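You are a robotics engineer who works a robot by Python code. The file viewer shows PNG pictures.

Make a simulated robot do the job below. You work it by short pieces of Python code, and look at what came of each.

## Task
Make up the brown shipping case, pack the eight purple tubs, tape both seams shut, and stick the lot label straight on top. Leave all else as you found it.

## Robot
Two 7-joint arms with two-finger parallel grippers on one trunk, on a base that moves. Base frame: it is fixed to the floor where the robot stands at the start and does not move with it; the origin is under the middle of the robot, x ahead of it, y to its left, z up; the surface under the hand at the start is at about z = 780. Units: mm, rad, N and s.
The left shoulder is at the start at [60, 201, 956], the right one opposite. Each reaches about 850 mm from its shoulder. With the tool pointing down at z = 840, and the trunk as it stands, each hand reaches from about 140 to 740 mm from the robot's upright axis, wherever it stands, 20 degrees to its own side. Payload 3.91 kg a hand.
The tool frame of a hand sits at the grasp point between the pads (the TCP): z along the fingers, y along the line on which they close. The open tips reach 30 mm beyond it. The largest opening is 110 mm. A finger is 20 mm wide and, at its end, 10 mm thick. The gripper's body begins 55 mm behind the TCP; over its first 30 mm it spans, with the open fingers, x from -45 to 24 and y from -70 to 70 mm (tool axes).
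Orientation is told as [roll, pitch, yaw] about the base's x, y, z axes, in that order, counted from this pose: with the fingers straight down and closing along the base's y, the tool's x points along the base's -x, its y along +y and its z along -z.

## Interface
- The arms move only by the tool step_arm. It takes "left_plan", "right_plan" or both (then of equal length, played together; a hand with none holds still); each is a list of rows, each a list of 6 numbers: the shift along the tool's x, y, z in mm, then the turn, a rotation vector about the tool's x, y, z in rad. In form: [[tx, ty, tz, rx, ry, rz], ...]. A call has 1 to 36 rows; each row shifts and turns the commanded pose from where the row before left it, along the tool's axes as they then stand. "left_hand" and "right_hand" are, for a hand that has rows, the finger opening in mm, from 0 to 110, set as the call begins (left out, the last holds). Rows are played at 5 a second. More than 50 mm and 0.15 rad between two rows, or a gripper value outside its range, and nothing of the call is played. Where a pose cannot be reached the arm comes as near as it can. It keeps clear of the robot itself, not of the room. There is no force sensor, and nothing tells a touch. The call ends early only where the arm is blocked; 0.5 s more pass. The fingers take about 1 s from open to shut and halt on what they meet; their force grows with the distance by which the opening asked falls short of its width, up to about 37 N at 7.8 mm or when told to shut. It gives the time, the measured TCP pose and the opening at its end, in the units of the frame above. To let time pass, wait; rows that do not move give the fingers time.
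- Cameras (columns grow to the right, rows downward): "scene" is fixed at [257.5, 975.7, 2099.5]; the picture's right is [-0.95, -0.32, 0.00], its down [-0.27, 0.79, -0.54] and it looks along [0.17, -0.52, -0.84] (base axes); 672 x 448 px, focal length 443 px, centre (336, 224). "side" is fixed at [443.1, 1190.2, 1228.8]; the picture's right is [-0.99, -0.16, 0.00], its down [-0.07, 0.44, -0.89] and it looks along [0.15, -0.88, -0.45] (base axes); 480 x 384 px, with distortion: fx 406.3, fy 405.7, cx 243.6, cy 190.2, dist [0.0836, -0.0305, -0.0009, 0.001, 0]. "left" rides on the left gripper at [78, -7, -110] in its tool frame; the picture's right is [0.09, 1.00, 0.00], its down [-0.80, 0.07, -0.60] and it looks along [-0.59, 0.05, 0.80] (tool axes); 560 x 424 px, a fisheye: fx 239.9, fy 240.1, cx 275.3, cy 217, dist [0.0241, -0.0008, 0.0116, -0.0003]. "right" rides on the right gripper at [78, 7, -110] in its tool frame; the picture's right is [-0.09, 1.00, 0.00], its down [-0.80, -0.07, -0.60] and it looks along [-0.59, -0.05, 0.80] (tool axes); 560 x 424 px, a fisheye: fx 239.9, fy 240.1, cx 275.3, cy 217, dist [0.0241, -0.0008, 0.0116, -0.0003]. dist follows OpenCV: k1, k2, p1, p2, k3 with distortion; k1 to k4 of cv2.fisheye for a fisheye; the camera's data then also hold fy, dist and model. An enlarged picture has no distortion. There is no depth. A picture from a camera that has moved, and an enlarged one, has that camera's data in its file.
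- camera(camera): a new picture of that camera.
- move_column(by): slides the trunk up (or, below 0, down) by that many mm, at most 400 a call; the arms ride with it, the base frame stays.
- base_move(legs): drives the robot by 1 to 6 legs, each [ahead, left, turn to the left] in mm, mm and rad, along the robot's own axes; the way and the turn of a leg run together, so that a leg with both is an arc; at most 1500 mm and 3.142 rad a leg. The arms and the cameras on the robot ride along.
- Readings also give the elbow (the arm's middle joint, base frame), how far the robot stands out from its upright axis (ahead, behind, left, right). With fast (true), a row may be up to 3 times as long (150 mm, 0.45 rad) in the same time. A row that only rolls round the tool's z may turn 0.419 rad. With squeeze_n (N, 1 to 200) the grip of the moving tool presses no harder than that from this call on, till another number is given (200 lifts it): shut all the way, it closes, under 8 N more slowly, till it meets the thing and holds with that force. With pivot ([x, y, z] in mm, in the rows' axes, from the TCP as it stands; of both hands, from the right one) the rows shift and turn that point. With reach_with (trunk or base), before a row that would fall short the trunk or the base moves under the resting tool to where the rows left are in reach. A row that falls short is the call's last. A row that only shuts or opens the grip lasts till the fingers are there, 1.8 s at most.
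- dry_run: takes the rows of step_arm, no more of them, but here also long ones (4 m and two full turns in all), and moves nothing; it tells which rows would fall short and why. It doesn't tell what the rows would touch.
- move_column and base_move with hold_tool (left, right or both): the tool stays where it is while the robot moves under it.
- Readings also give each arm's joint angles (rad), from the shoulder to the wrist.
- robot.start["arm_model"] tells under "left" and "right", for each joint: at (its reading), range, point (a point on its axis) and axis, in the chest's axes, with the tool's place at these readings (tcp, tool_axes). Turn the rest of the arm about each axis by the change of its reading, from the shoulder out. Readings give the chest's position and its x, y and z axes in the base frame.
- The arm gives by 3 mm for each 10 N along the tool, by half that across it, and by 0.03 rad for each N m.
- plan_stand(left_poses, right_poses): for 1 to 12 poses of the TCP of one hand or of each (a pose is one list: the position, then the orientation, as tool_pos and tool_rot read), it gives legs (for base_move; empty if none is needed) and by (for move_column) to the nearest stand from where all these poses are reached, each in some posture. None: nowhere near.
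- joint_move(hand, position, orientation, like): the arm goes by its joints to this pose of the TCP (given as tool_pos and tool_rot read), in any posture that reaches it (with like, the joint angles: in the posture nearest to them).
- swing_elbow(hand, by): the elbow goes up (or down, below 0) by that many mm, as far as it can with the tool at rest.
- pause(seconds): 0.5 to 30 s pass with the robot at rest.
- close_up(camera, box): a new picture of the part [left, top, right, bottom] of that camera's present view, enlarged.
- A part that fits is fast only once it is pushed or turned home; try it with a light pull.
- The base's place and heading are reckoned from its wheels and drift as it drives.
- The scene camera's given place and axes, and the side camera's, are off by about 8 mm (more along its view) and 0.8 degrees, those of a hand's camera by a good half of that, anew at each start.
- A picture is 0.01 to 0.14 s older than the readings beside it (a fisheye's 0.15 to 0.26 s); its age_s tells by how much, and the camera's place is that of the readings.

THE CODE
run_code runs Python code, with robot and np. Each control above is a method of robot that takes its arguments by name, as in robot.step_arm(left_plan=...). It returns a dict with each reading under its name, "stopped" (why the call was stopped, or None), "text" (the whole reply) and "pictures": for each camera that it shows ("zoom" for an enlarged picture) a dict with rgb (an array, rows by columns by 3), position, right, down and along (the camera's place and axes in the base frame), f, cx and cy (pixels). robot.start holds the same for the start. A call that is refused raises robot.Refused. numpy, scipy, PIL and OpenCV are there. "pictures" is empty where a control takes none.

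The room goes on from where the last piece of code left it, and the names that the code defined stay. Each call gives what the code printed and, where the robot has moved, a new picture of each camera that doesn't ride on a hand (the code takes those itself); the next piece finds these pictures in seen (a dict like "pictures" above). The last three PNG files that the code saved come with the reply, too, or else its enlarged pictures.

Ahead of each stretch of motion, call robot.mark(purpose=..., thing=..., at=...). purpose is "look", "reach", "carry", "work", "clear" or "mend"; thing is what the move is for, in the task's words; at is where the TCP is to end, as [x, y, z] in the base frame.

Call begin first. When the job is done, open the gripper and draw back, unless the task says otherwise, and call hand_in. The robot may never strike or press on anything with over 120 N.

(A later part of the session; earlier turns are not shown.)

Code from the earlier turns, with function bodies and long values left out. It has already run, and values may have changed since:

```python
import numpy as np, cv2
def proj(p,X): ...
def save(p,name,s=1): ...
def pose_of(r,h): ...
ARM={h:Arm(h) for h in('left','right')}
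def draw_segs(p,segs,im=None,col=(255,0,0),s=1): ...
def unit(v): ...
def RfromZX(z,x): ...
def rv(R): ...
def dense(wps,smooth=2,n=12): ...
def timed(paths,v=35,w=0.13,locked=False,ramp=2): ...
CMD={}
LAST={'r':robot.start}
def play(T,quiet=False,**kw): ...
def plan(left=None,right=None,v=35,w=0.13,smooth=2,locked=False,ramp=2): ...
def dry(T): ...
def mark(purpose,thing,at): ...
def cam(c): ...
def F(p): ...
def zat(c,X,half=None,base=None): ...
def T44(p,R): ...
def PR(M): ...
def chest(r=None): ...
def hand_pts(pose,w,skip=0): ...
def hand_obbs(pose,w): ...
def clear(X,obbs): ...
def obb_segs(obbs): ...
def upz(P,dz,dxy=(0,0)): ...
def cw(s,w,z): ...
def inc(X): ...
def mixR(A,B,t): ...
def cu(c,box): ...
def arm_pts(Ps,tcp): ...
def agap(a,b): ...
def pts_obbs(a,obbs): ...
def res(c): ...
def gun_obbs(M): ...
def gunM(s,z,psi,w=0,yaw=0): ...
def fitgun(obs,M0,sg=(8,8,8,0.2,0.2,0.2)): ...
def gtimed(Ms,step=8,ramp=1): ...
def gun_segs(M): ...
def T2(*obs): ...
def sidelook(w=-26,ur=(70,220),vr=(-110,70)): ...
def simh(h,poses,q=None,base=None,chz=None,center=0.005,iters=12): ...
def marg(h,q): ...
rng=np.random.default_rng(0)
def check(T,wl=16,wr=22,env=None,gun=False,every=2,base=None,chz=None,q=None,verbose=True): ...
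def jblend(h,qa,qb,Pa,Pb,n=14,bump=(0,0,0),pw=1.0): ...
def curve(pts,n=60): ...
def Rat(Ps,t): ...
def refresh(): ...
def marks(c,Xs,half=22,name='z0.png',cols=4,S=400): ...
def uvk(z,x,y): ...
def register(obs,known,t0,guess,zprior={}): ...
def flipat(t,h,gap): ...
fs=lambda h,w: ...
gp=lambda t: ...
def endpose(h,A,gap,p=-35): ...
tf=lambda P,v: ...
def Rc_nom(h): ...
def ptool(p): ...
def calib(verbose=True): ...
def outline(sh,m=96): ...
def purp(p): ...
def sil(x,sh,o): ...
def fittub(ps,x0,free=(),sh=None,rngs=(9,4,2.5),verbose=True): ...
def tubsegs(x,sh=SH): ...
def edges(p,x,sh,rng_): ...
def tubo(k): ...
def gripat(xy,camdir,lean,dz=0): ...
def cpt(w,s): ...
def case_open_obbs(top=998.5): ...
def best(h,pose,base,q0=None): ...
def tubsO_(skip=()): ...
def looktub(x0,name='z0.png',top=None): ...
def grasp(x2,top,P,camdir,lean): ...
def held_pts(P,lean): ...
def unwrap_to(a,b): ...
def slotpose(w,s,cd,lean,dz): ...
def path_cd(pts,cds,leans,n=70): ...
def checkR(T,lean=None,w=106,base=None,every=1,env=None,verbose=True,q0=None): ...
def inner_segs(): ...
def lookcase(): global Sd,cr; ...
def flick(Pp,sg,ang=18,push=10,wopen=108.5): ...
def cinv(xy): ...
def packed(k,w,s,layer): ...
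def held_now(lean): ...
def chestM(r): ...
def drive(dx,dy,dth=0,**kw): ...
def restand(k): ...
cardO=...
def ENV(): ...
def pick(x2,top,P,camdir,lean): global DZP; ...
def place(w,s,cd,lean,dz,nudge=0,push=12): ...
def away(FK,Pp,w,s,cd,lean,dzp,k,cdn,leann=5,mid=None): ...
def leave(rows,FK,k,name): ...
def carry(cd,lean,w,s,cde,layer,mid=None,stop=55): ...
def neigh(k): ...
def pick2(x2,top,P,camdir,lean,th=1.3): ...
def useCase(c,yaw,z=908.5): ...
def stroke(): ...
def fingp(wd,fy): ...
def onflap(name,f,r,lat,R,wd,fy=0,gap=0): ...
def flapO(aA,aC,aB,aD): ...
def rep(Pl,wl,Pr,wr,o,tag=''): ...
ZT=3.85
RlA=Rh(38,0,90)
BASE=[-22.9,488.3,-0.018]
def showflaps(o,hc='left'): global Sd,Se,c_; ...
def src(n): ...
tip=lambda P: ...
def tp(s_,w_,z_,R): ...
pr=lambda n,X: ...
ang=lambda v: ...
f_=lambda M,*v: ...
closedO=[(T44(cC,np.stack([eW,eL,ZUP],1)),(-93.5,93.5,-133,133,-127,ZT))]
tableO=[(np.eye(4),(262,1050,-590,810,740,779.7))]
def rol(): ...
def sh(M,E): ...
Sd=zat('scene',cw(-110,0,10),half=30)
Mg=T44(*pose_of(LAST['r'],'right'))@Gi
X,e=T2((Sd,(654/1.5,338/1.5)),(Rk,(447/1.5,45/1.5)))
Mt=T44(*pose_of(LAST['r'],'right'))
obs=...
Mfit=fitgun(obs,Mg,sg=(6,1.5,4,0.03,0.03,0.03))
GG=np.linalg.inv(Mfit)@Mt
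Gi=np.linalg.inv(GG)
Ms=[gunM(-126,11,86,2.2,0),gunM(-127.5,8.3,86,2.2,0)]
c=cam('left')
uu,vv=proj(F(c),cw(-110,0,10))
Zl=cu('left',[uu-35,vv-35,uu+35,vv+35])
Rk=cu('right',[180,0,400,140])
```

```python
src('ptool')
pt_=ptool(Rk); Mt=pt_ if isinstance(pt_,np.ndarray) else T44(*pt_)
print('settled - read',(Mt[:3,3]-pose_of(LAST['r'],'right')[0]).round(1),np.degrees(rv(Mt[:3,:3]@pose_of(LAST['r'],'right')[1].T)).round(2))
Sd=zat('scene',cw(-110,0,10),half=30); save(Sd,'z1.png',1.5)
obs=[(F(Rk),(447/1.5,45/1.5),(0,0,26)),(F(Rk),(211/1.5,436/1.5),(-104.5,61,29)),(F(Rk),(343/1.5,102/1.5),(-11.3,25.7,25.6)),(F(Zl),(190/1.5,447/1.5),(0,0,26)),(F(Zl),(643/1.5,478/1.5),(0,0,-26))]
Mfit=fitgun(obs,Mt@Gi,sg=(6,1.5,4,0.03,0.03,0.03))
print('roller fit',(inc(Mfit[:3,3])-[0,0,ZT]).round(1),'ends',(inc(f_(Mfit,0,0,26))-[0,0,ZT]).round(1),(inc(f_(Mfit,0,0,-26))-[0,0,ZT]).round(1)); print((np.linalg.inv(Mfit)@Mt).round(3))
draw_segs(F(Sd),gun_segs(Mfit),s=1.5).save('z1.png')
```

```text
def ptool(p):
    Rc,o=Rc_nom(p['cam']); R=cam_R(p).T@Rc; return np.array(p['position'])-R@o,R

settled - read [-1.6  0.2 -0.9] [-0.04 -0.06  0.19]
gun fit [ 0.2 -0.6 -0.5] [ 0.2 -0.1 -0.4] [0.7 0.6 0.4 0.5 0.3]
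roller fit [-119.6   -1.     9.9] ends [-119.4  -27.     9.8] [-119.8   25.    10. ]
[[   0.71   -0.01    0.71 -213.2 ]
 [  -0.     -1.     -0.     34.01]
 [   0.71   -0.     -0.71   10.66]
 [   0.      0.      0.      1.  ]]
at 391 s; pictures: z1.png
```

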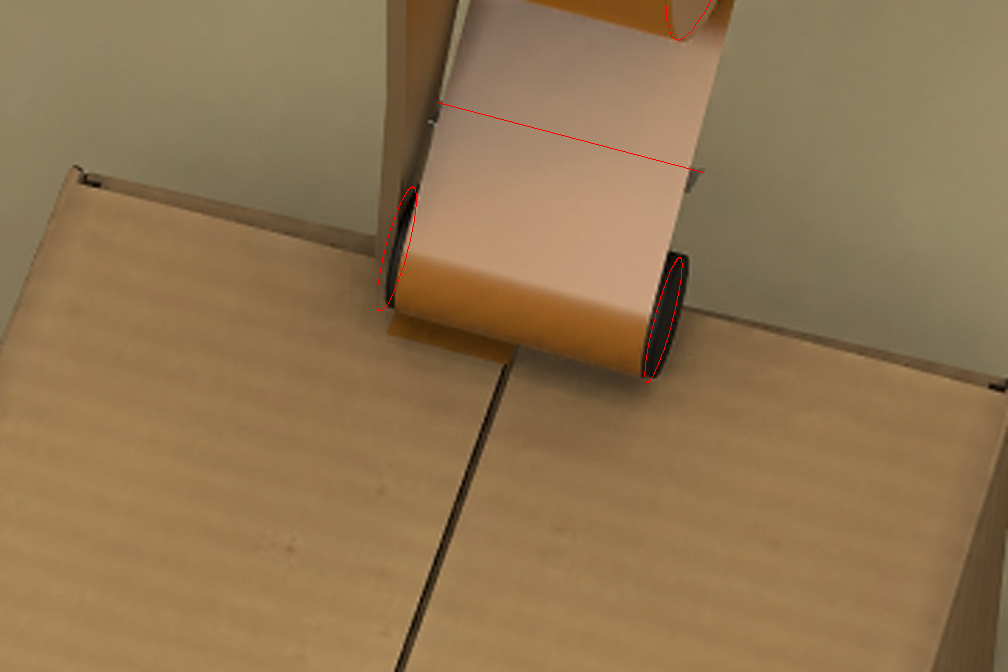

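```python
GG=np.linalg.inv(Mfit)@Mt; Gi=np.linalg.inv(GG)
def topM(s_,ps,Fn=12,w_=2.4,zc=10.8):
    lev=(213*np.cos(np.radians(ps))-33*np.sin(np.radians(ps)))/1000
    return gunM(s_,zc-Fn*(0.25+30*lev**2),ps,w_,0)
SEG1=[topM(s_,ps) for s_,ps in((-118,84),(-100,80),(-70,74),(-45,70))]
SEG2=[topM(s_,ps) for s_,ps in((-20,66),(20,61),(60,56),(100,50))]
SEG3=[gunM(s_,z_,ps,2,yw) for s_,z_,ps,yw in((120,4,47,0),(132,2,45,0.5),(135,-12,42,1.5),(134,-40,41,2),(134,-64,41,2),(138,-52,56,2))]
allP=[PR(M@GG) for M in SEG1+SEG2+SEG3]
TR=timed({'right':dense([CMD['right']]+allP,0,4)},v=25,w=0.1,ramp=1)['right']; OR=simh('right',TR)
for P_,o_ in list(zip(TR,OR))[::2]: print(inc((T44(*P_)@Gi)[:3,3]).round(),o_[0].round(2),'elbow',o_[3][3].round(),'wrist',o_[3][5].round(),round(o_[1],1))
print(LAST['r']['left_elbow'], CMD['left'][0])
```

```text
[-120.    2.   12.] [ 0.34  0.18  0.64  1.84 -1.05  0.66  0.73] elbow [  86.  153. 1362.] wrist [ 357.  282. 1279.] 0.0
[-94.   2.  11.] [ 0.15  0.27  0.65  1.83 -1.26  0.85  0.94] elbow [ 117.  161. 1359.] wrist [ 355.  345. 1276.] 0.0
[-66.   2.  11.] [-0.02  0.38  0.64  1.8  -1.37  1.05  1.05] elbow [ 154.  180. 1353.] wrist [ 353.  406. 1271.] 0.0
[-36.   2.  11.] [-0.19  0.51  0.62  1.73 -1.44  1.21  1.11] elbow [ 190.  211. 1345.] wrist [ 352.  465. 1264.] 0.0
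[-5.  2. 10.] [-0.34  0.63  0.59  1.64 -1.48  1.35  1.14] elbow [ 218.  253. 1336.] wrist [ 350.  524. 1254.] 0.0
[28.  2.  9.] [-0.48  0.76  0.54  1.52 -1.5   1.45  1.13] elbow [ 237.  301. 1324.] wrist [ 348.  581. 1244.] 0.0
[61.  2.  9.] [-0.61  0.89  0.49  1.37 -1.51  1.54  1.1 ] elbow [ 246.  352. 1309.] wrist [ 347.  637. 1231.] 0.0
[93.  2.  7.] [-0.74  1.03  0.43  1.19 -1.51  1.6   1.03] elbow [ 247.  407. 1287.] wrist [ 345.  694. 1215.] 0.0
[124.   2.   7.] [-0.85  1.19  0.36  0.97 -1.51  1.66  0.93] elbow [ 239.  461. 1258.] wrist [ 342.  749. 1197.] 0.0
[135.   2. -19.] [-0.91  1.3   0.3   0.9  -1.52  1.66  0.91] elbow [ 234.  493. 1231.] wrist [ 335.  778. 1152.] 0.0
[134.   2. -60.] [-0.9   1.33  0.27  0.96 -1.5   1.6   1.  ] elbow [ 238.  497. 1222.] wrist [ 334.  773. 1114.] 0.0
[137.   2. -51.] [-0.82  1.13  0.3   1.17 -1.45  1.48  1.13] elbow [ 241.  444. 1270.] wrist [ 338.  721. 1163.] 0.0
[309.7, 845.9, 1177.3] [502.89 489.01 934.15]
at 391 s; pictures: none, as the robot has not moved
```

```python
rackO=[(np.eye(4),(230,900,990,1500,0,950))]
trunkO=[(T44(np.array([BASE[0],BASE[1],0]),np.eye(3)),(-200,180,-130,130,700,1150))]
envL=closedO+tableO+cardO+rackO
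Rsel=[(P_,o_) for P_,o_ in zip(TR,OR)][8::3]+[(TR[-1],OR[-1])]
Rap=[arm_pts(o_[3],P_[0]) for P_,o_ in Rsel]; Rob=[b for P_,o_ in Rsel[-4:] for b in hand_obbs(P_,22)+gun_obbs(T44(*P_)@Gi)]
ql=np.array(LAST['r']['left_joint angles']); oC,BC=chest()
def evalL(q):
    p,R,Ps,As=ARM['left'].fk(q); p=BC@p+oC; R=BC@R; Ps=Ps@BC.T+oC; ap=arm_pts(Ps,p)
    g=min(agap(ap,b) for b in Rap); 
    if g<55: return None
    hp=hand_pts((p,R),50)[::3]; e=min(clear(hp,envL+trunkO),pts_obbs(ap,envL))
    if e<45: return None
    h=clear(hp,Rob)
    if h<55: return None
    camp=p+R@[78,-7,-110]; d=unit(cw(138,-26,-50)-camp); off=np.degrees(np.arccos(d@(R@[-0.59,0.05,0.8]))); dn=d@(R@[-0.8,0.07,-0.6])
    return dict(q=q,p=p,R=R,g=g,e=e,h=h,cam=inc(camp),off=off,dn=dn,dist=np.linalg.norm(q-ql),elb=Ps[3],rot=np.linalg.norm(rv(R@CMD['left'][1].T)))
res_=[]; L=ARM['left'].lim
for k in range(9000):
    q=np.clip(ql+np.array([0.5,0.1,0,0.5,0,0,0])+rng.normal(size=7)*[0.4,0.35,0.45,0.4,0.5,0.45,0.6],L[:,0]+0.25,L[:,1]-0.25); r_=evalL(q)
    if r_: res_.append(r_)
print(len(res_))
def showr(r_): print(r_['q'].round(2),'tcp',r_['p'].round(),'z',r_['R'][:,2].round(2),'x',r_['R'][:,0].round(2),'gaps %.0f %.0f %.0f'%(r_['g'],r_['e'],r_['h']),'cam',r_['cam'].round(),'off %.0f dn %.2f dist %.2f rot %.2f'%(r_['off'],r_['dn'],r_['dist'],r_['rot']))
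for r_ in sorted(res_,key=lambda r:r['dist'])[:4]: showr(r_)
print('with view')
for r_ in sorted([r for r in res_ if r['off']<45 and r['dn']<0.15 and r['cam'][1]<-120 and r['cam'][0]<-1.0*r['cam'][1]+135],key=lambda r:r['dist'])[:8]: showr(r_)
```

```text
355
[ 1.09  1.02  0.97  1.52 -0.59  0.69 -0.8 ] tcp [533. 796. 860.] z [ 0.39 -0.54 -0.75] x [-0.67  0.4  -0.63] gaps 72 47 64 cam [476. -59. -11.] off 42 dn -0.12 dist 0.73 rot 0.89
[ 0.94  0.77  0.81  1.24 -0.46  0.56 -1.27] tcp [ 626.  927. 1000.] z [ 0.71 -0.18 -0.68] x [-0.36  0.74 -0.57] gaps 87 59 125 cam [592.  26. 120.] off 59 dn 0.10 dist 0.82 rot 0.94
[ 1.1   1.07  1.18  1.39 -0.67  0.77 -0.59] tcp [580. 815. 921.] z [ 0.5  -0.55 -0.67] x [-0.69  0.21 -0.69] gaps 84 59 76 cam [480. -26.  36.] off 55 dn -0.43 dist 0.84 rot 1.06
[ 1.06  0.9   0.91  1.48 -0.42  0.46 -0.69] tcp [586. 846. 918.] z [ 0.64 -0.4  -0.66] x [-0.67  0.14 -0.73] gaps 73 47 88 cam [488. -32.  28.] off 66 dn -0.39 dist 0.86 rot 1.22
with view
[ 1.25  0.93  0.68  2.05  0.36  0.84 -1.2 ] tcp [320. 670. 874.] z [ 0.11 -0.96 -0.27] x [-0.95 -0.02 -0.32] gaps 95 48 61 cam [ 371. -264.  -21.] off 8 dn 0.08 dist 1.46 rot 1.43
[ 1.8   1.47  1.37  2.4  -1.2   0.67 -0.65] tcp [292. 656. 880.] z [ 0.37 -0.8  -0.46] x [-0.38  0.32 -0.87] gaps 88 67 69 cam [ 367. -281.  -42.] off 18 dn -0.08 dist 1.90 rot 0.73
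[ 2.    1.47  0.8   2.02 -0.34  1.1  -0.26] tcp [176. 692. 794.] z [ 0.21 -0.98 -0.  ] x [-0.86 -0.19  0.47] gaps 164 52 220 cam [ 390. -407.  -70.] off 26 dn 0.05 dist 1.92 rot 2.27
[ 2.    1.39  1.08  2.37 -0.34  0.48 -0.31] tcp [270. 675. 879.] z [ 0.53 -0.83 -0.17] x [-0.84 -0.55  0.04] gaps 152 53 93 cam [ 325. -350.    2.] off 11 dn -0.15 dist 2.03 rot 2.06
at 391 s; pictures: none, as the robot has not moved
```

```python
best=[]
for k in range(250):
    p=np.array([320,600,865])+rng.normal(size=3)*[12,35,12]; z=unit(np.array([0.25,-0.85,-0.45])+rng.normal(size=3)*0.13); x=np.array([-0.8,0.1,-0.55])+rng.normal(size=3)*0.2
    R=RfromZX(z,x); WPl=[upz(CMD['left'],28,(-5,8)),(np.array([410,550,965.]),mixR(RlA,R,0.45)),(p,R)]
    D_=dense([CMD['left']]+WPl,1,3); o_=simh('left',D_,center=0.02,iters=8)[-1]
    if o_[1]>1.5 or marg('left',o_[0])<0.25: continue
    r_=evalL(o_[0])
    if r_ and r_['off']<35 and r_['dn']<0.12: r_['WP']=WPl; best.append(r_)
print(len(best))
best.sort(key=lambda r:r['dist']+0.004*r['cam'][0]+0.3*r['rot'])
for r_ in best[:6]: showr(r_); print('   elbow',r_['elb'].round())
```

```text
15
[ 1.35  1.13  0.95  2.33 -0.44  0.11 -1.  ] tcp [331. 610. 861.] z [ 0.37 -0.81 -0.45] x [-0.6   0.16 -0.78] gaps 75 46 60 cam [ 308. -259.  -54.] off 13 dn 0.04 dist 1.48 rot 0.95
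   elbow [ 111. 1016. 1092.]
[ 1.46  1.34  0.99  2.32 -0.31  0.17 -1.02] tcp [328. 592. 872.] z [ 0.39 -0.88 -0.26] x [-0.71 -0.11 -0.7 ] gaps 107 46 66 cam [ 278. -273.  -56.] off 15 dn 0.04 dist 1.57 rot 1.23
   elbow [  82. 1021. 1016.]
[ 1.49  1.15  1.07  2.3  -0.37  0.36 -1.13] tcp [319. 630. 880.] z [ 0.3  -0.87 -0.4 ] x [-0.56  0.18 -0.81] gaps 74 55 55 cam [ 336. -260.  -44.] off 17 dn -0.02 dist 1.48 rot 0.89
   elbow [  68. 1024. 1083.]
[ 1.44  1.02  1.    2.17 -0.22  0.55 -0.97] tcp [322. 665. 864.] z [ 0.19 -0.86 -0.48] x [-0.8   0.15 -0.59] gaps 73 47 60 cam [ 368. -260.  -31.] off 8 dn 0.08 dist 1.34 rot 1.07
   elbow [  83. 1016. 1124.]
[ 1.52  1.09  1.06  2.3  -0.34  0.39 -1.09] tcp [312. 644. 876.] z [ 0.29 -0.85 -0.44] x [-0.63  0.18 -0.76] gaps 75 63 58 cam [ 349. -270.  -38.] off 14 dn 0.01 dist 1.49 rot 0.93
   elbow [  60. 1022. 1102.]
[ 1.51  1.15  1.01  2.24 -0.11  0.44 -0.88] tcp [320. 642. 875.] z [ 0.3  -0.89 -0.33] x [-0.88 -0.13 -0.46] gaps 94 54 57 cam [ 328. -282.  -26.] off 7 dn 0.03 dist 1.50 rot 1.39
   elbow [  62. 1024. 1081.]
at 391 s; pictures: none, as the robot has not moved
```

```python
Tt=gtimed(SEG1,step=11); print(len(Tt))
mark('work','tape on the top seam',Tt[-1][0])
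play({'right':Tt}); rol()
Rk=cu('right',[140,0,400,160]); Rk['cam']='right'; save(Rk,'z0.png',1.5)
c=cam('left'); uu,vv=proj(F(c),cw(-45,0,10)); Zl=cu('left',[uu-45,vv-45,uu+45,vv+45]); Zl['cam']='left'; save(Zl,'z2.png',1.3)
Mt=T44(*ptool(Rk)); print('settled roller',(inc((Mt@Gi)[:3,3])-[0,0,ZT]).round(1))
```

```text
9
left pos [507.2 488.2 939.6] err [ 4.3 -0.8  5.5] rot err [-0.   -0.    0.01] w 49.6 q [ 0.39  1.04  0.93  1.51 -0.63  0.85 -0.96] elbow [ 310.  846. 1177.]
right pos [ 495.   407.  1132.2] err [-3.2  3.9  2.4] rot err [-0.02 -0.01 -0.01] w 21.9 q [-0.13  0.48  0.68  1.76 -1.45  1.22  1.12] elbow [ 183.  199. 1345.]
t 392.7 base [-24.5, 489.5, -0.017] chest [-22.4, 487.8, 1055.9]
roller read [-45.1   0.4  10.4] cmd [-45.    2.4   7.2] diff [-0.1 -2.   3.3] rot [-1.07 -0.37 -0.29]
settled roller [-45.1   0.3   9.7]
at 393 s; pictures: scene, side, z0.png, z2.png
```

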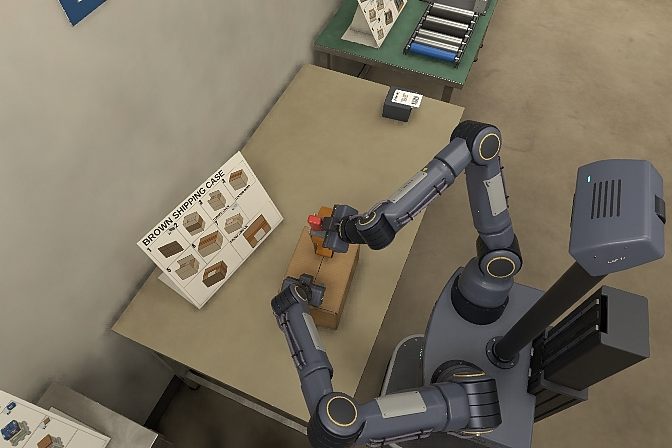

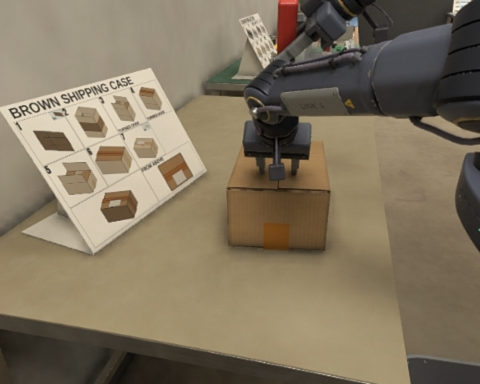

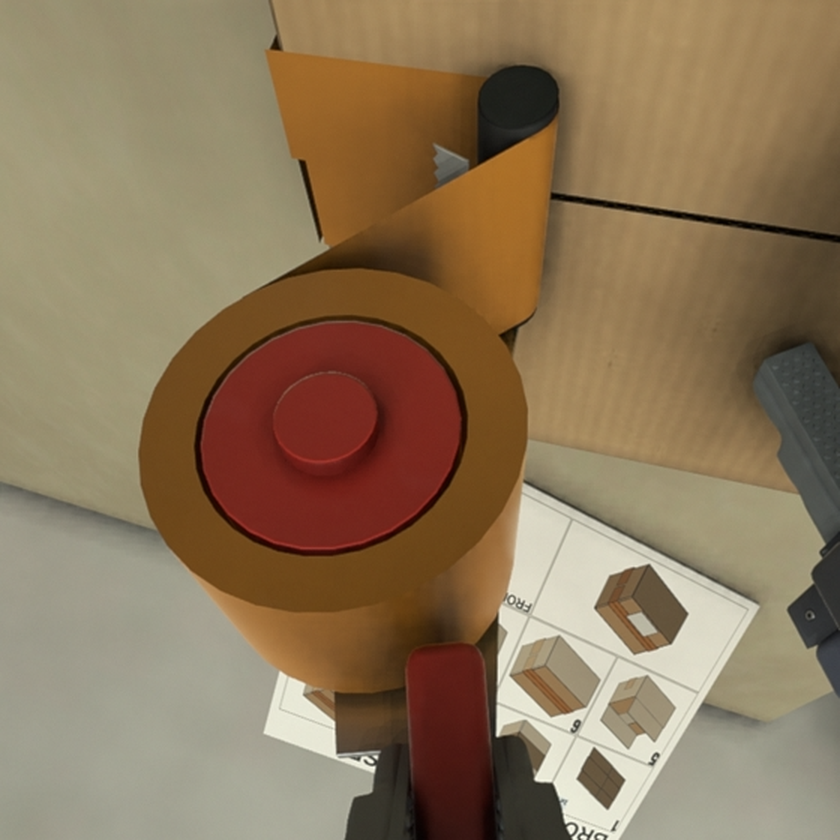

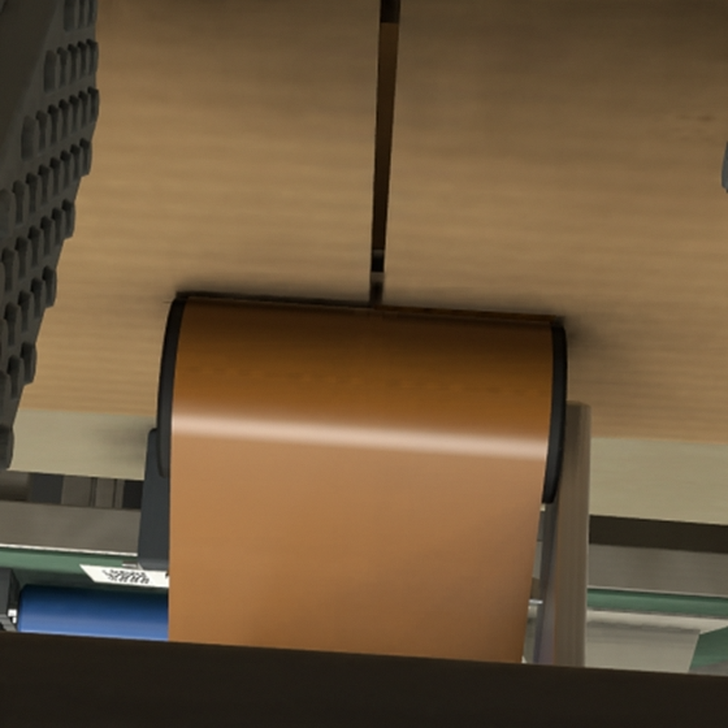

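```python
Rpk=RfromZX([0.3,-0.87,-0.4],[-0.58,0.17,-0.8]); Ppk=(np.array([314,630,884.]),Rpk)
WPl=[upz(CMD['left'],26,(-3,14)),(np.array([440,590,960.]),mixR(RlA,Rpk,0.4)),(np.array([350,625,920.]),mixR(RlA,Rpk,0.8)),Ppk]
TL=plan(left=WPl,v=34,w=0.12,smooth=2)['left']
Tr_=gtimed(SEG2,step=10); print(len(TL),len(Tr_))
dly=3; n=max(len(TL),len(Tr_)+dly)
TT={'left':TL+[TL[-1]]*(n-len(TL)),'right':[CMD['right']]*dly+Tr_+[Tr_[-1]]*(n-len(Tr_)-dly)}
O_=check(TT,50,22,env=envL+trunkO,gun=True,every=2)
dry(TT);
```

```text
11 16
0 L env 3 R env 169 arms 128 hands 102 armenv 9 9 gun -8 zmin 902 gunL 89 l [ 0.4   1.03  0.94  1.51 -0.62  0.87 -0.97] r [-0.11  0.48  0.67  1.75 -1.44  1.18  1.1 ]
2 L env 18 R env 169 arms 149 hands 121 armenv 9 9 gun -8 zmin 902 gunL 128 l [ 0.59  0.95  1.01  1.66 -0.52  0.82 -0.97] r [-0.12  0.47  0.66  1.75 -1.43  1.18  1.1 ]
4 L env 29 R env 165 arms 173 hands 143 armenv 9 9 gun -9 zmin 902 gunL 167 l [ 0.87  0.91  1.1   1.87 -0.41  0.69 -0.98] r [-0.2   0.53  0.64  1.72 -1.46  1.25  1.12]
6 L env 53 R env 160 arms 197 hands 169 armenv 9 9 gun -10 zmin 901 gunL 189 l [ 1.15  0.93  1.16  2.08 -0.34  0.55 -1.01] r [-0.31  0.61  0.61  1.66 -1.48  1.33  1.13]
8 L env 80 R env 155 arms 232 hands 206 armenv 9 9 gun -10 zmin 900 gunL 213 l [ 1.39  1.04  1.14  2.26 -0.32  0.41 -1.08] r [-0.4   0.68  0.57  1.6  -1.49  1.39  1.14]
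10 L env 57 R env 151 arms 244 hands 211 armenv 9 6 gun -11 zmin 900 gunL 217 l [ 1.5   1.12  1.08  2.32 -0.34  0.35 -1.12] r [-0.48  0.75  0.54  1.52 -1.5   1.45  1.13]
12 L env 57 R env 148 arms 226 hands 191 armenv 9 -6 gun -12 zmin 899 gunL 202 l [ 1.5   1.12  1.08  2.32 -0.34  0.35 -1.13] r [-0.57  0.83  0.5   1.44 -1.5   1.49  1.11]
14 L env 57 R env 152 arms 209 hands 171 armenv 9 -20 gun -12 zmin 898 gunL 188 l [ 1.49  1.12  1.07  2.32 -0.33  0.35 -1.13] r [-0.65  0.91  0.45  1.35 -1.49  1.54  1.09]
16 L env 57 R env 159 arms 193 hands 153 armenv 9 -36 gun -13 zmin 897 gunL 174 l [ 1.49  1.12  1.07  2.32 -0.33  0.35 -1.13] r [-0.73  0.99  0.41  1.24 -1.49  1.57  1.05]
18 L env 57 R env 165 arms 180 hands 142 armenv 9 -48 gun -14 zmin 897 gunL 165 l [ 1.49  1.12  1.07  2.32 -0.33  0.35 -1.14] r [-0.79  1.06  0.36  1.14 -1.48  1.6   1.01]
19 rows; every row is in reach
at 393 s; pictures: scene, side
```

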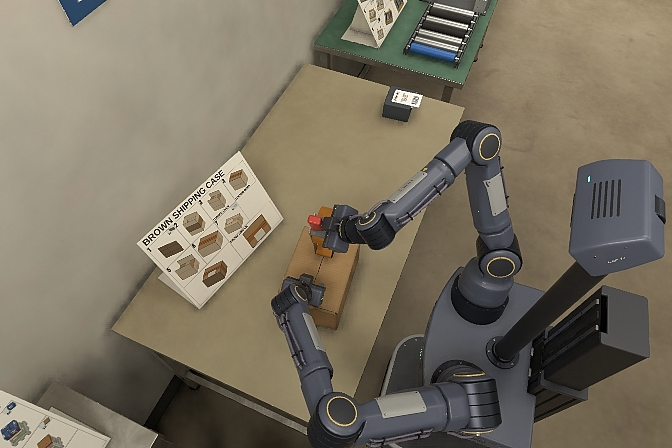

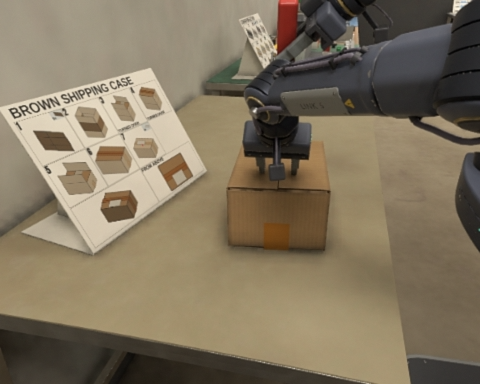

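```python
T3=timed({'right':dense([Tr_[-1]]+[PR(M@GG) for M in SEG3],0,4)},v=22,w=0.1,ramp=1)['right']
TT2={'left':TT['left']+[TL[-1]]*len(T3),'right':TT['right']+T3}; r=dry(TT2); print(r['text'][:1500])
```

```text
29 rows; every row is in reach
every row is in reach
at 393 s; pictures: scene, side
```

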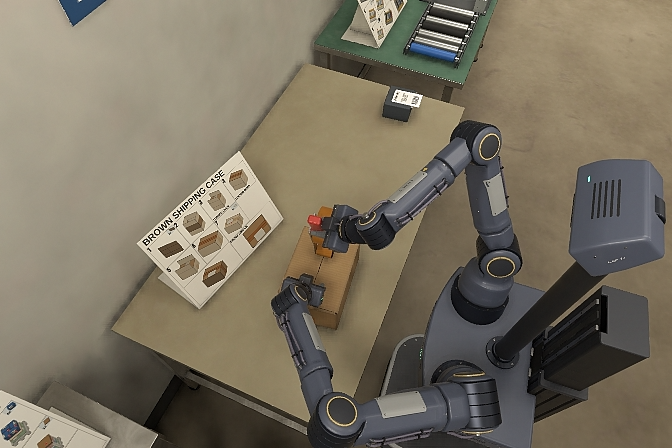

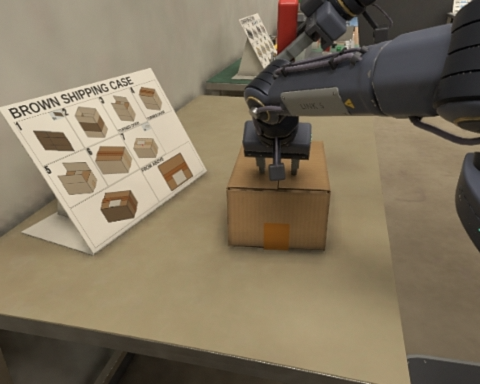

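```python
mark('work','tape on the top seam',TT['right'][-1][0])
play(TT); rol()
Rk=cu('right',[120,0,400,170]); Rk['cam']='right'; save(Rk,'z0.png',1.5)
Mt=T44(*ptool(Rk)); print('settled roller',(inc((Mt@Gi)[:3,3])-[0,0,ZT]).round(1))
c=cam('left'); draw_segs(F(c),gun_segs(Mt@Gi)+obb_segs(closedO),s=2).save('z1.png')
sidelook(-26,(40,200),(-110,70)).save('z2.png')
```

```text
left pos [315.6 629.  885.6] err [ 1.6 -1.   1.6] rot err [0. 0. 0.] w 49.9 q [ 1.5   1.12  1.09  2.32 -0.37  0.35 -1.09] elbow [  66. 1024. 1090.]
right pos [ 487.5  623.4 1101.8] err [-4.6  5.3  2.7] rot err [-0.04 -0.01 -0.  ] w 21.9 q [-0.74  1.1   0.52  1.13 -1.61  1.71  1.  ] elbow [ 257.  421. 1269.]
t 397.6 base [-24.5, 489.5, -0.017] chest [-24.4, 489.7, 1056.1]
roller read [98.  -0.5 10.8] cmd [100.    2.4   3.3] diff [-2.  -2.9  7.5] rot [-2.31 -0.73 -0.25]
settled roller [97.  -0.4  9.3]
at 398 s; pictures: scene, side, z1.png, z0.png, z2.png
```

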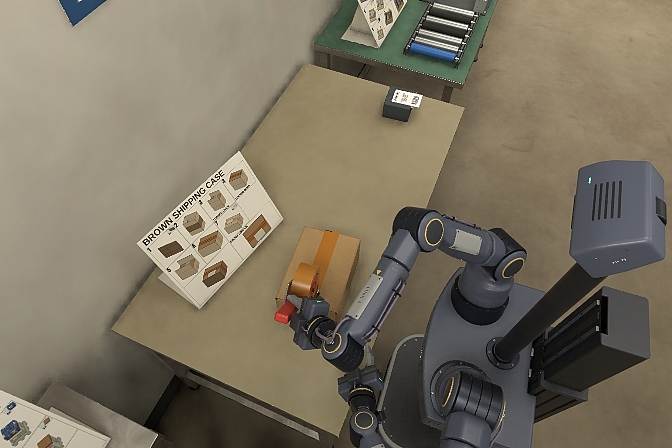

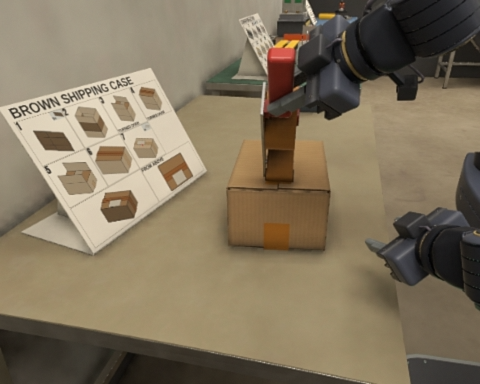

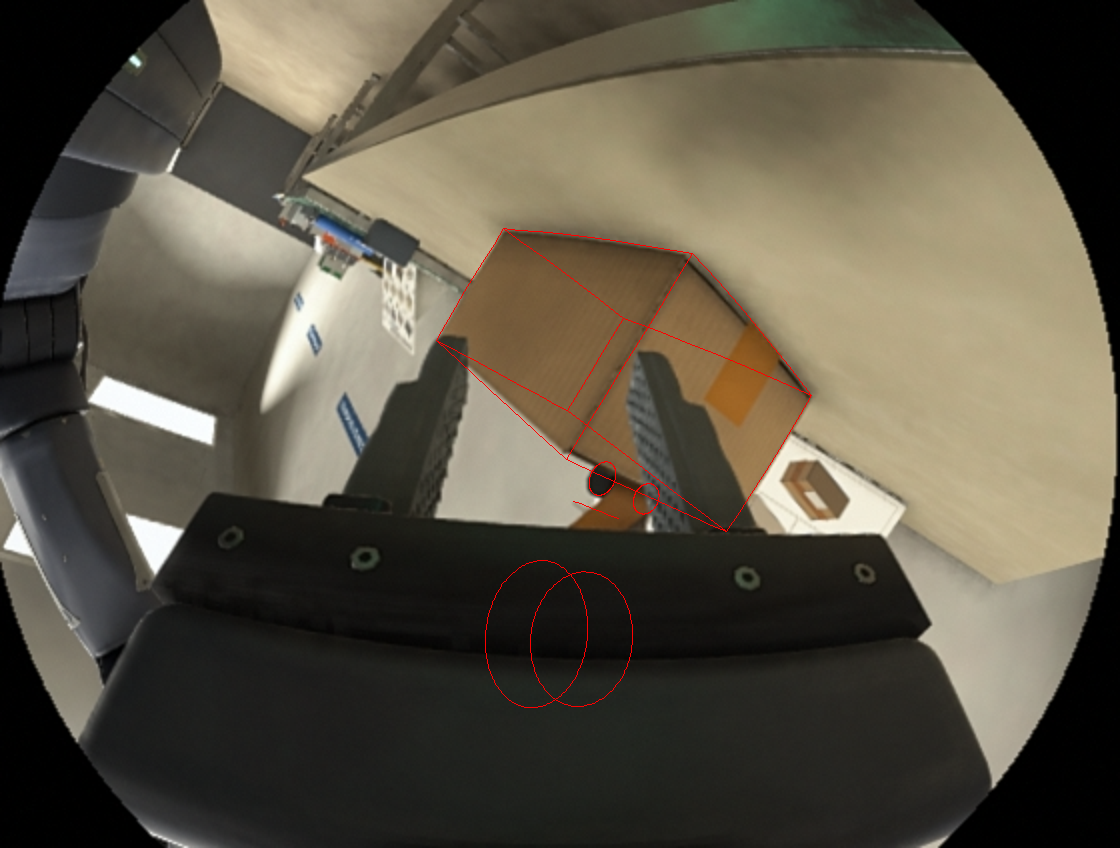

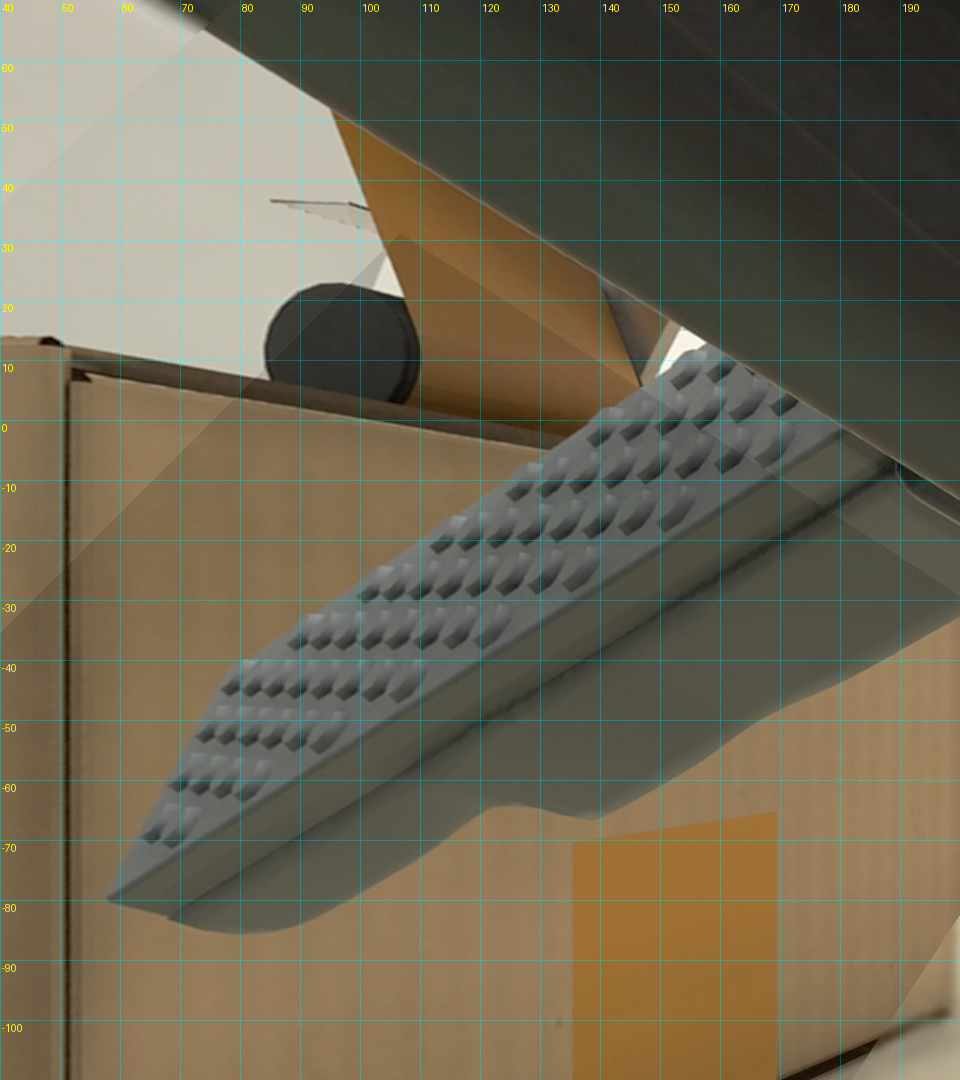

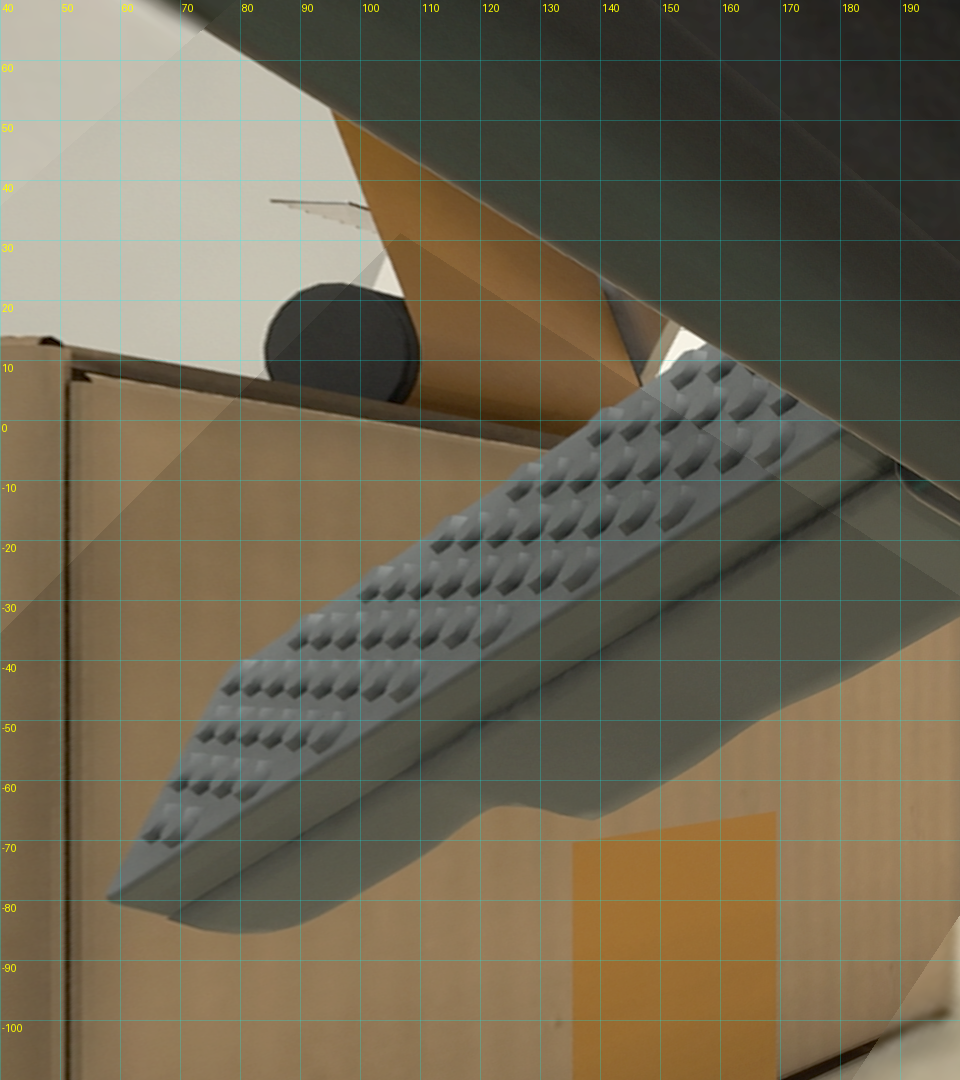

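```python
Ms=[gunM(s_,z_,ps,2.8,yw) for s_,z_,ps,yw in((112,3.2,48.5,0),(122.6,3.3,47,0),(129.5,4.2,45.5,0.4),(132.3,4.6,44.3,1.0),(132.6,-2,43,1.7),(131.8,-15,42,2),(131.4,-35,41,2),(131,-60,41,2))]
Tt=gtimed(Ms,step=7); print(len(Tt))
mark('work','tape on the top seam',Tt[-1][0])
play({'right':Tt,'left':[CMD['left']]*len(Tt)},left_hand=0); rol()
Rk=cu('right',[120,0,400,170]); Rk['cam']='right'; 
Mt=T44(*ptool(Rk)); print('settled roller',(inc((Mt@Gi)[:3,3])-[0,0,ZT]).round(1))
sidelook(-26,(60,220),(-110,70))
save(Rk,'z1.png',1.5)
Se=zat('side',cw(132,0,-40),half=60); save(Se,'z2.png',2)
```

```text
15
left pos [315.8 629.4 885.7] err [ 1.8 -0.6  1.7] rot err [-0.    0.01  0.  ] w 0.1 q [ 1.5   1.12  1.09  2.32 -0.36  0.35 -1.09] elbow [  66. 1024. 1090.]
right pos [ 483.   680.5 1021.3] err [-3.1  4.4  5.1] rot err [-0.08 -0.01 -0.  ] w 32.4 q [-0.86  1.39  0.43  0.91 -1.68  1.74  0.91] elbow [ 255.  496. 1197.]
t 401.0 base [-24.5, 489.5, -0.017] chest [-24.1, 489.8, 1055.0]
roller read [123.1   1.5 -43.6] cmd [131.    2.8 -60. ] diff [-7.9 -1.3 16.4] rot [-4.41 -0.76 -0.03]
settled roller [120.9   1.8 -43.2]
at 401 s; pictures: scene, side, z0.png, z1.png, z2.png
```

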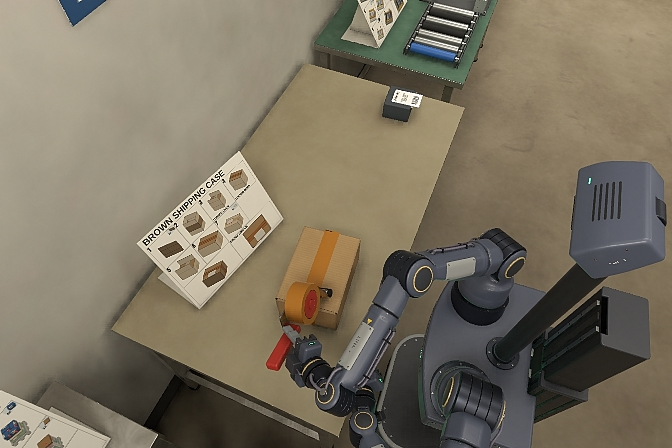

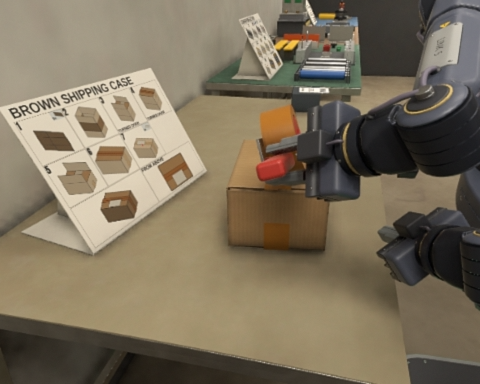

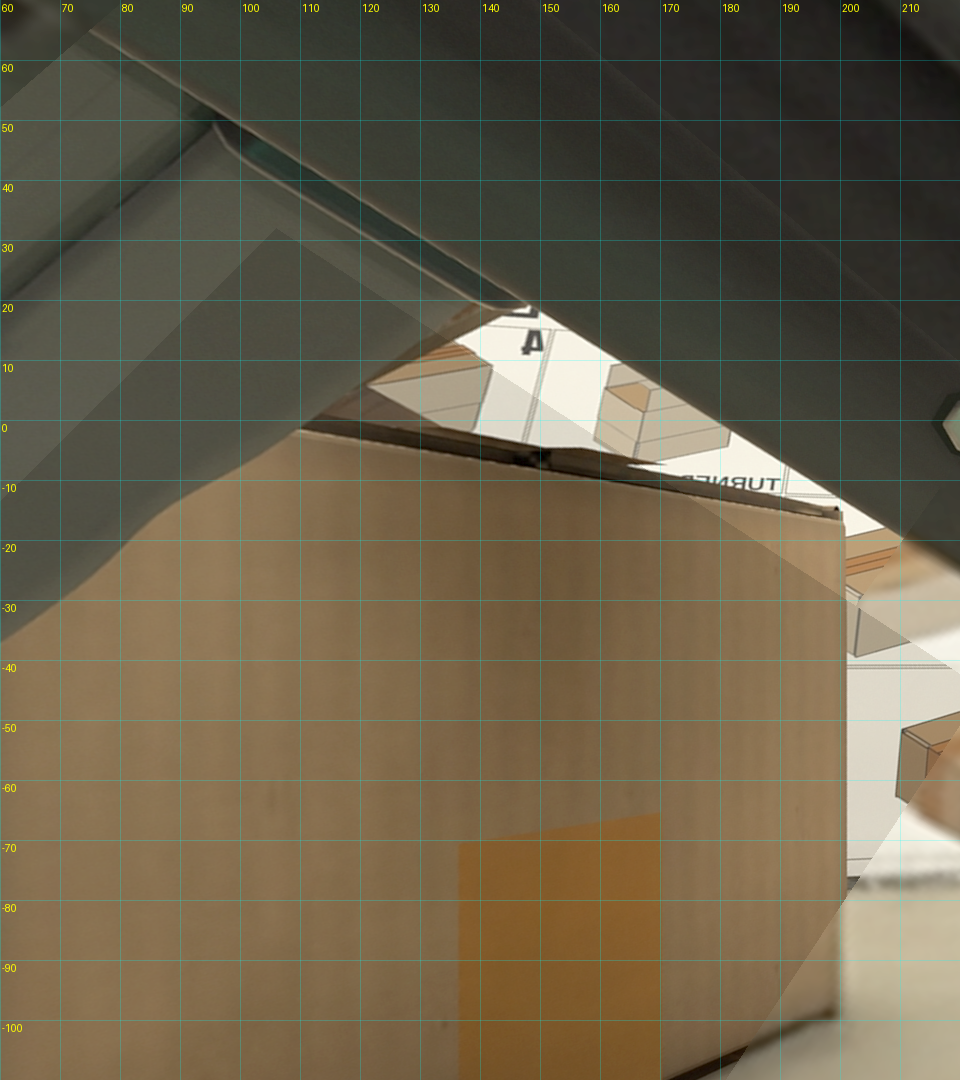

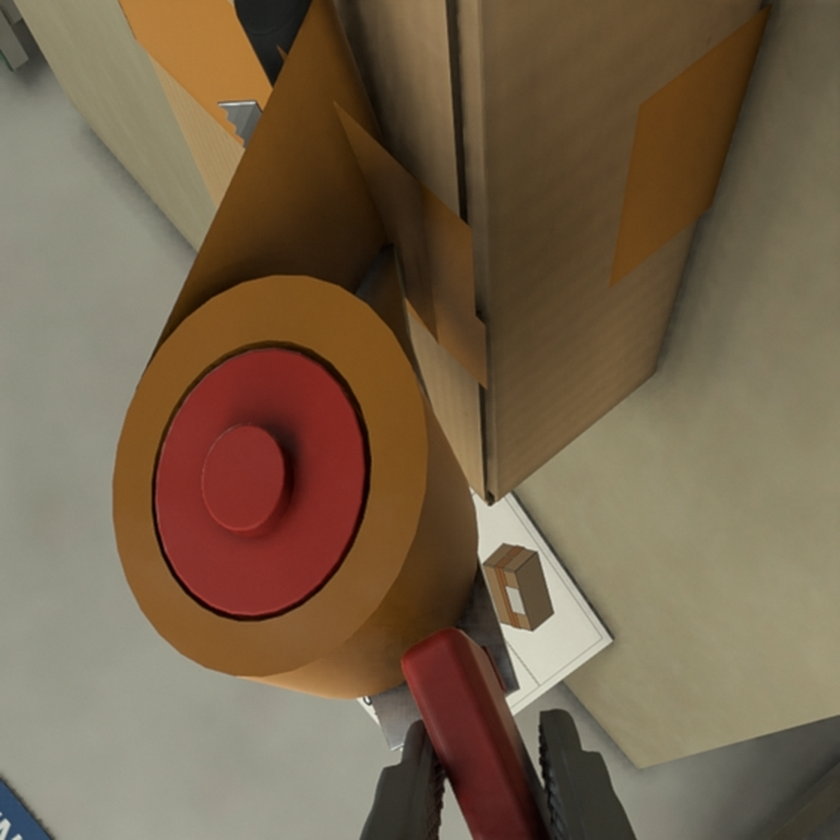

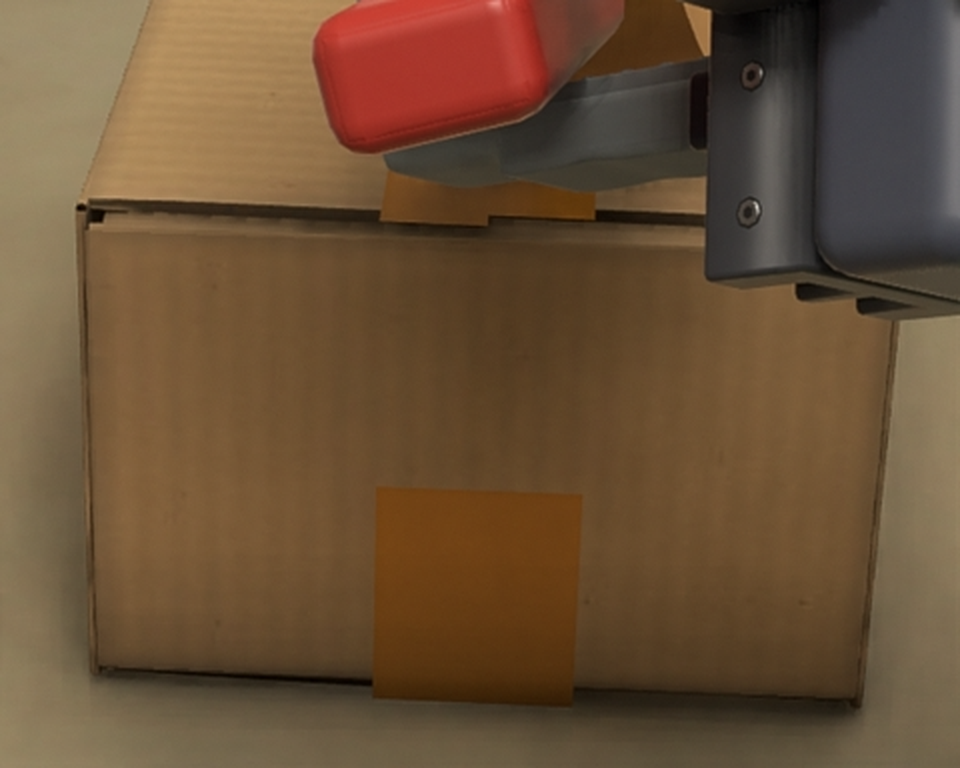

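```python
Ms=[gunM(s_,z_,ps,2.8,yw) for s_,z_,ps,yw in((130,-35,41.5,1.7),(127,-12,43,1.2),(120,5,45.5,0.4),(114,10,47,0))]
Tt=gtimed(Ms,step=8); print(len(Tt))
mark('mend','tape gun',Tt[-1][0])
play({'right':Tt}); rol()
Rk=cu('right',[120,0,400,230]); Rk['cam']='right'; Mt=T44(*ptool(Rk)); print('settled roller',(inc((Mt@Gi)[:3,3])-[0,0,ZT]).round(1))
draw_segs(F(Rk),gun_segs(Mt@Gi),s=1.6).save('z0.png')
Se=zat('side',cw(150,0,60),half=70); draw_segs(F(Se),gun_segs(Mt@Gi),s=2).save('z1.png')
Sd=zat('scene',cw(120,0,30),half=45); draw_segs(F(Sd),gun_segs(Mt@Gi),s=1.6).save('z2.png')
```

```text
11
left pos [316.  629.2 885.8] err [ 2.  -0.8  1.8] rot err [-0.    0.01  0.  ] w 0.1 q [ 1.5   1.12  1.09  2.32 -0.36  0.35 -1.09] elbow [  66. 1024. 1090.]
right pos [ 490.1  648.4 1098.1] err [-1.8  6.8 -1.7] rot err [ 0.01 -0.01 -0.  ] w 21.9 q [-0.78  1.17  0.51  1.01 -1.62  1.73  0.95] elbow [ 255.  443. 1257.]
t 403.5 base [-24.5, 489.5, -0.017] chest [-24.3, 489.4, 1056.0]
roller read [121.7   1.8   7.8] cmd [114.    2.8  10. ] diff [ 7.7 -1.  -2.2] rot [ 0.31 -0.29 -0.17]
settled roller [121.9   2.1   7.3]
at 404 s; pictures: scene, side, z0.png, z1.png, z2.png
```

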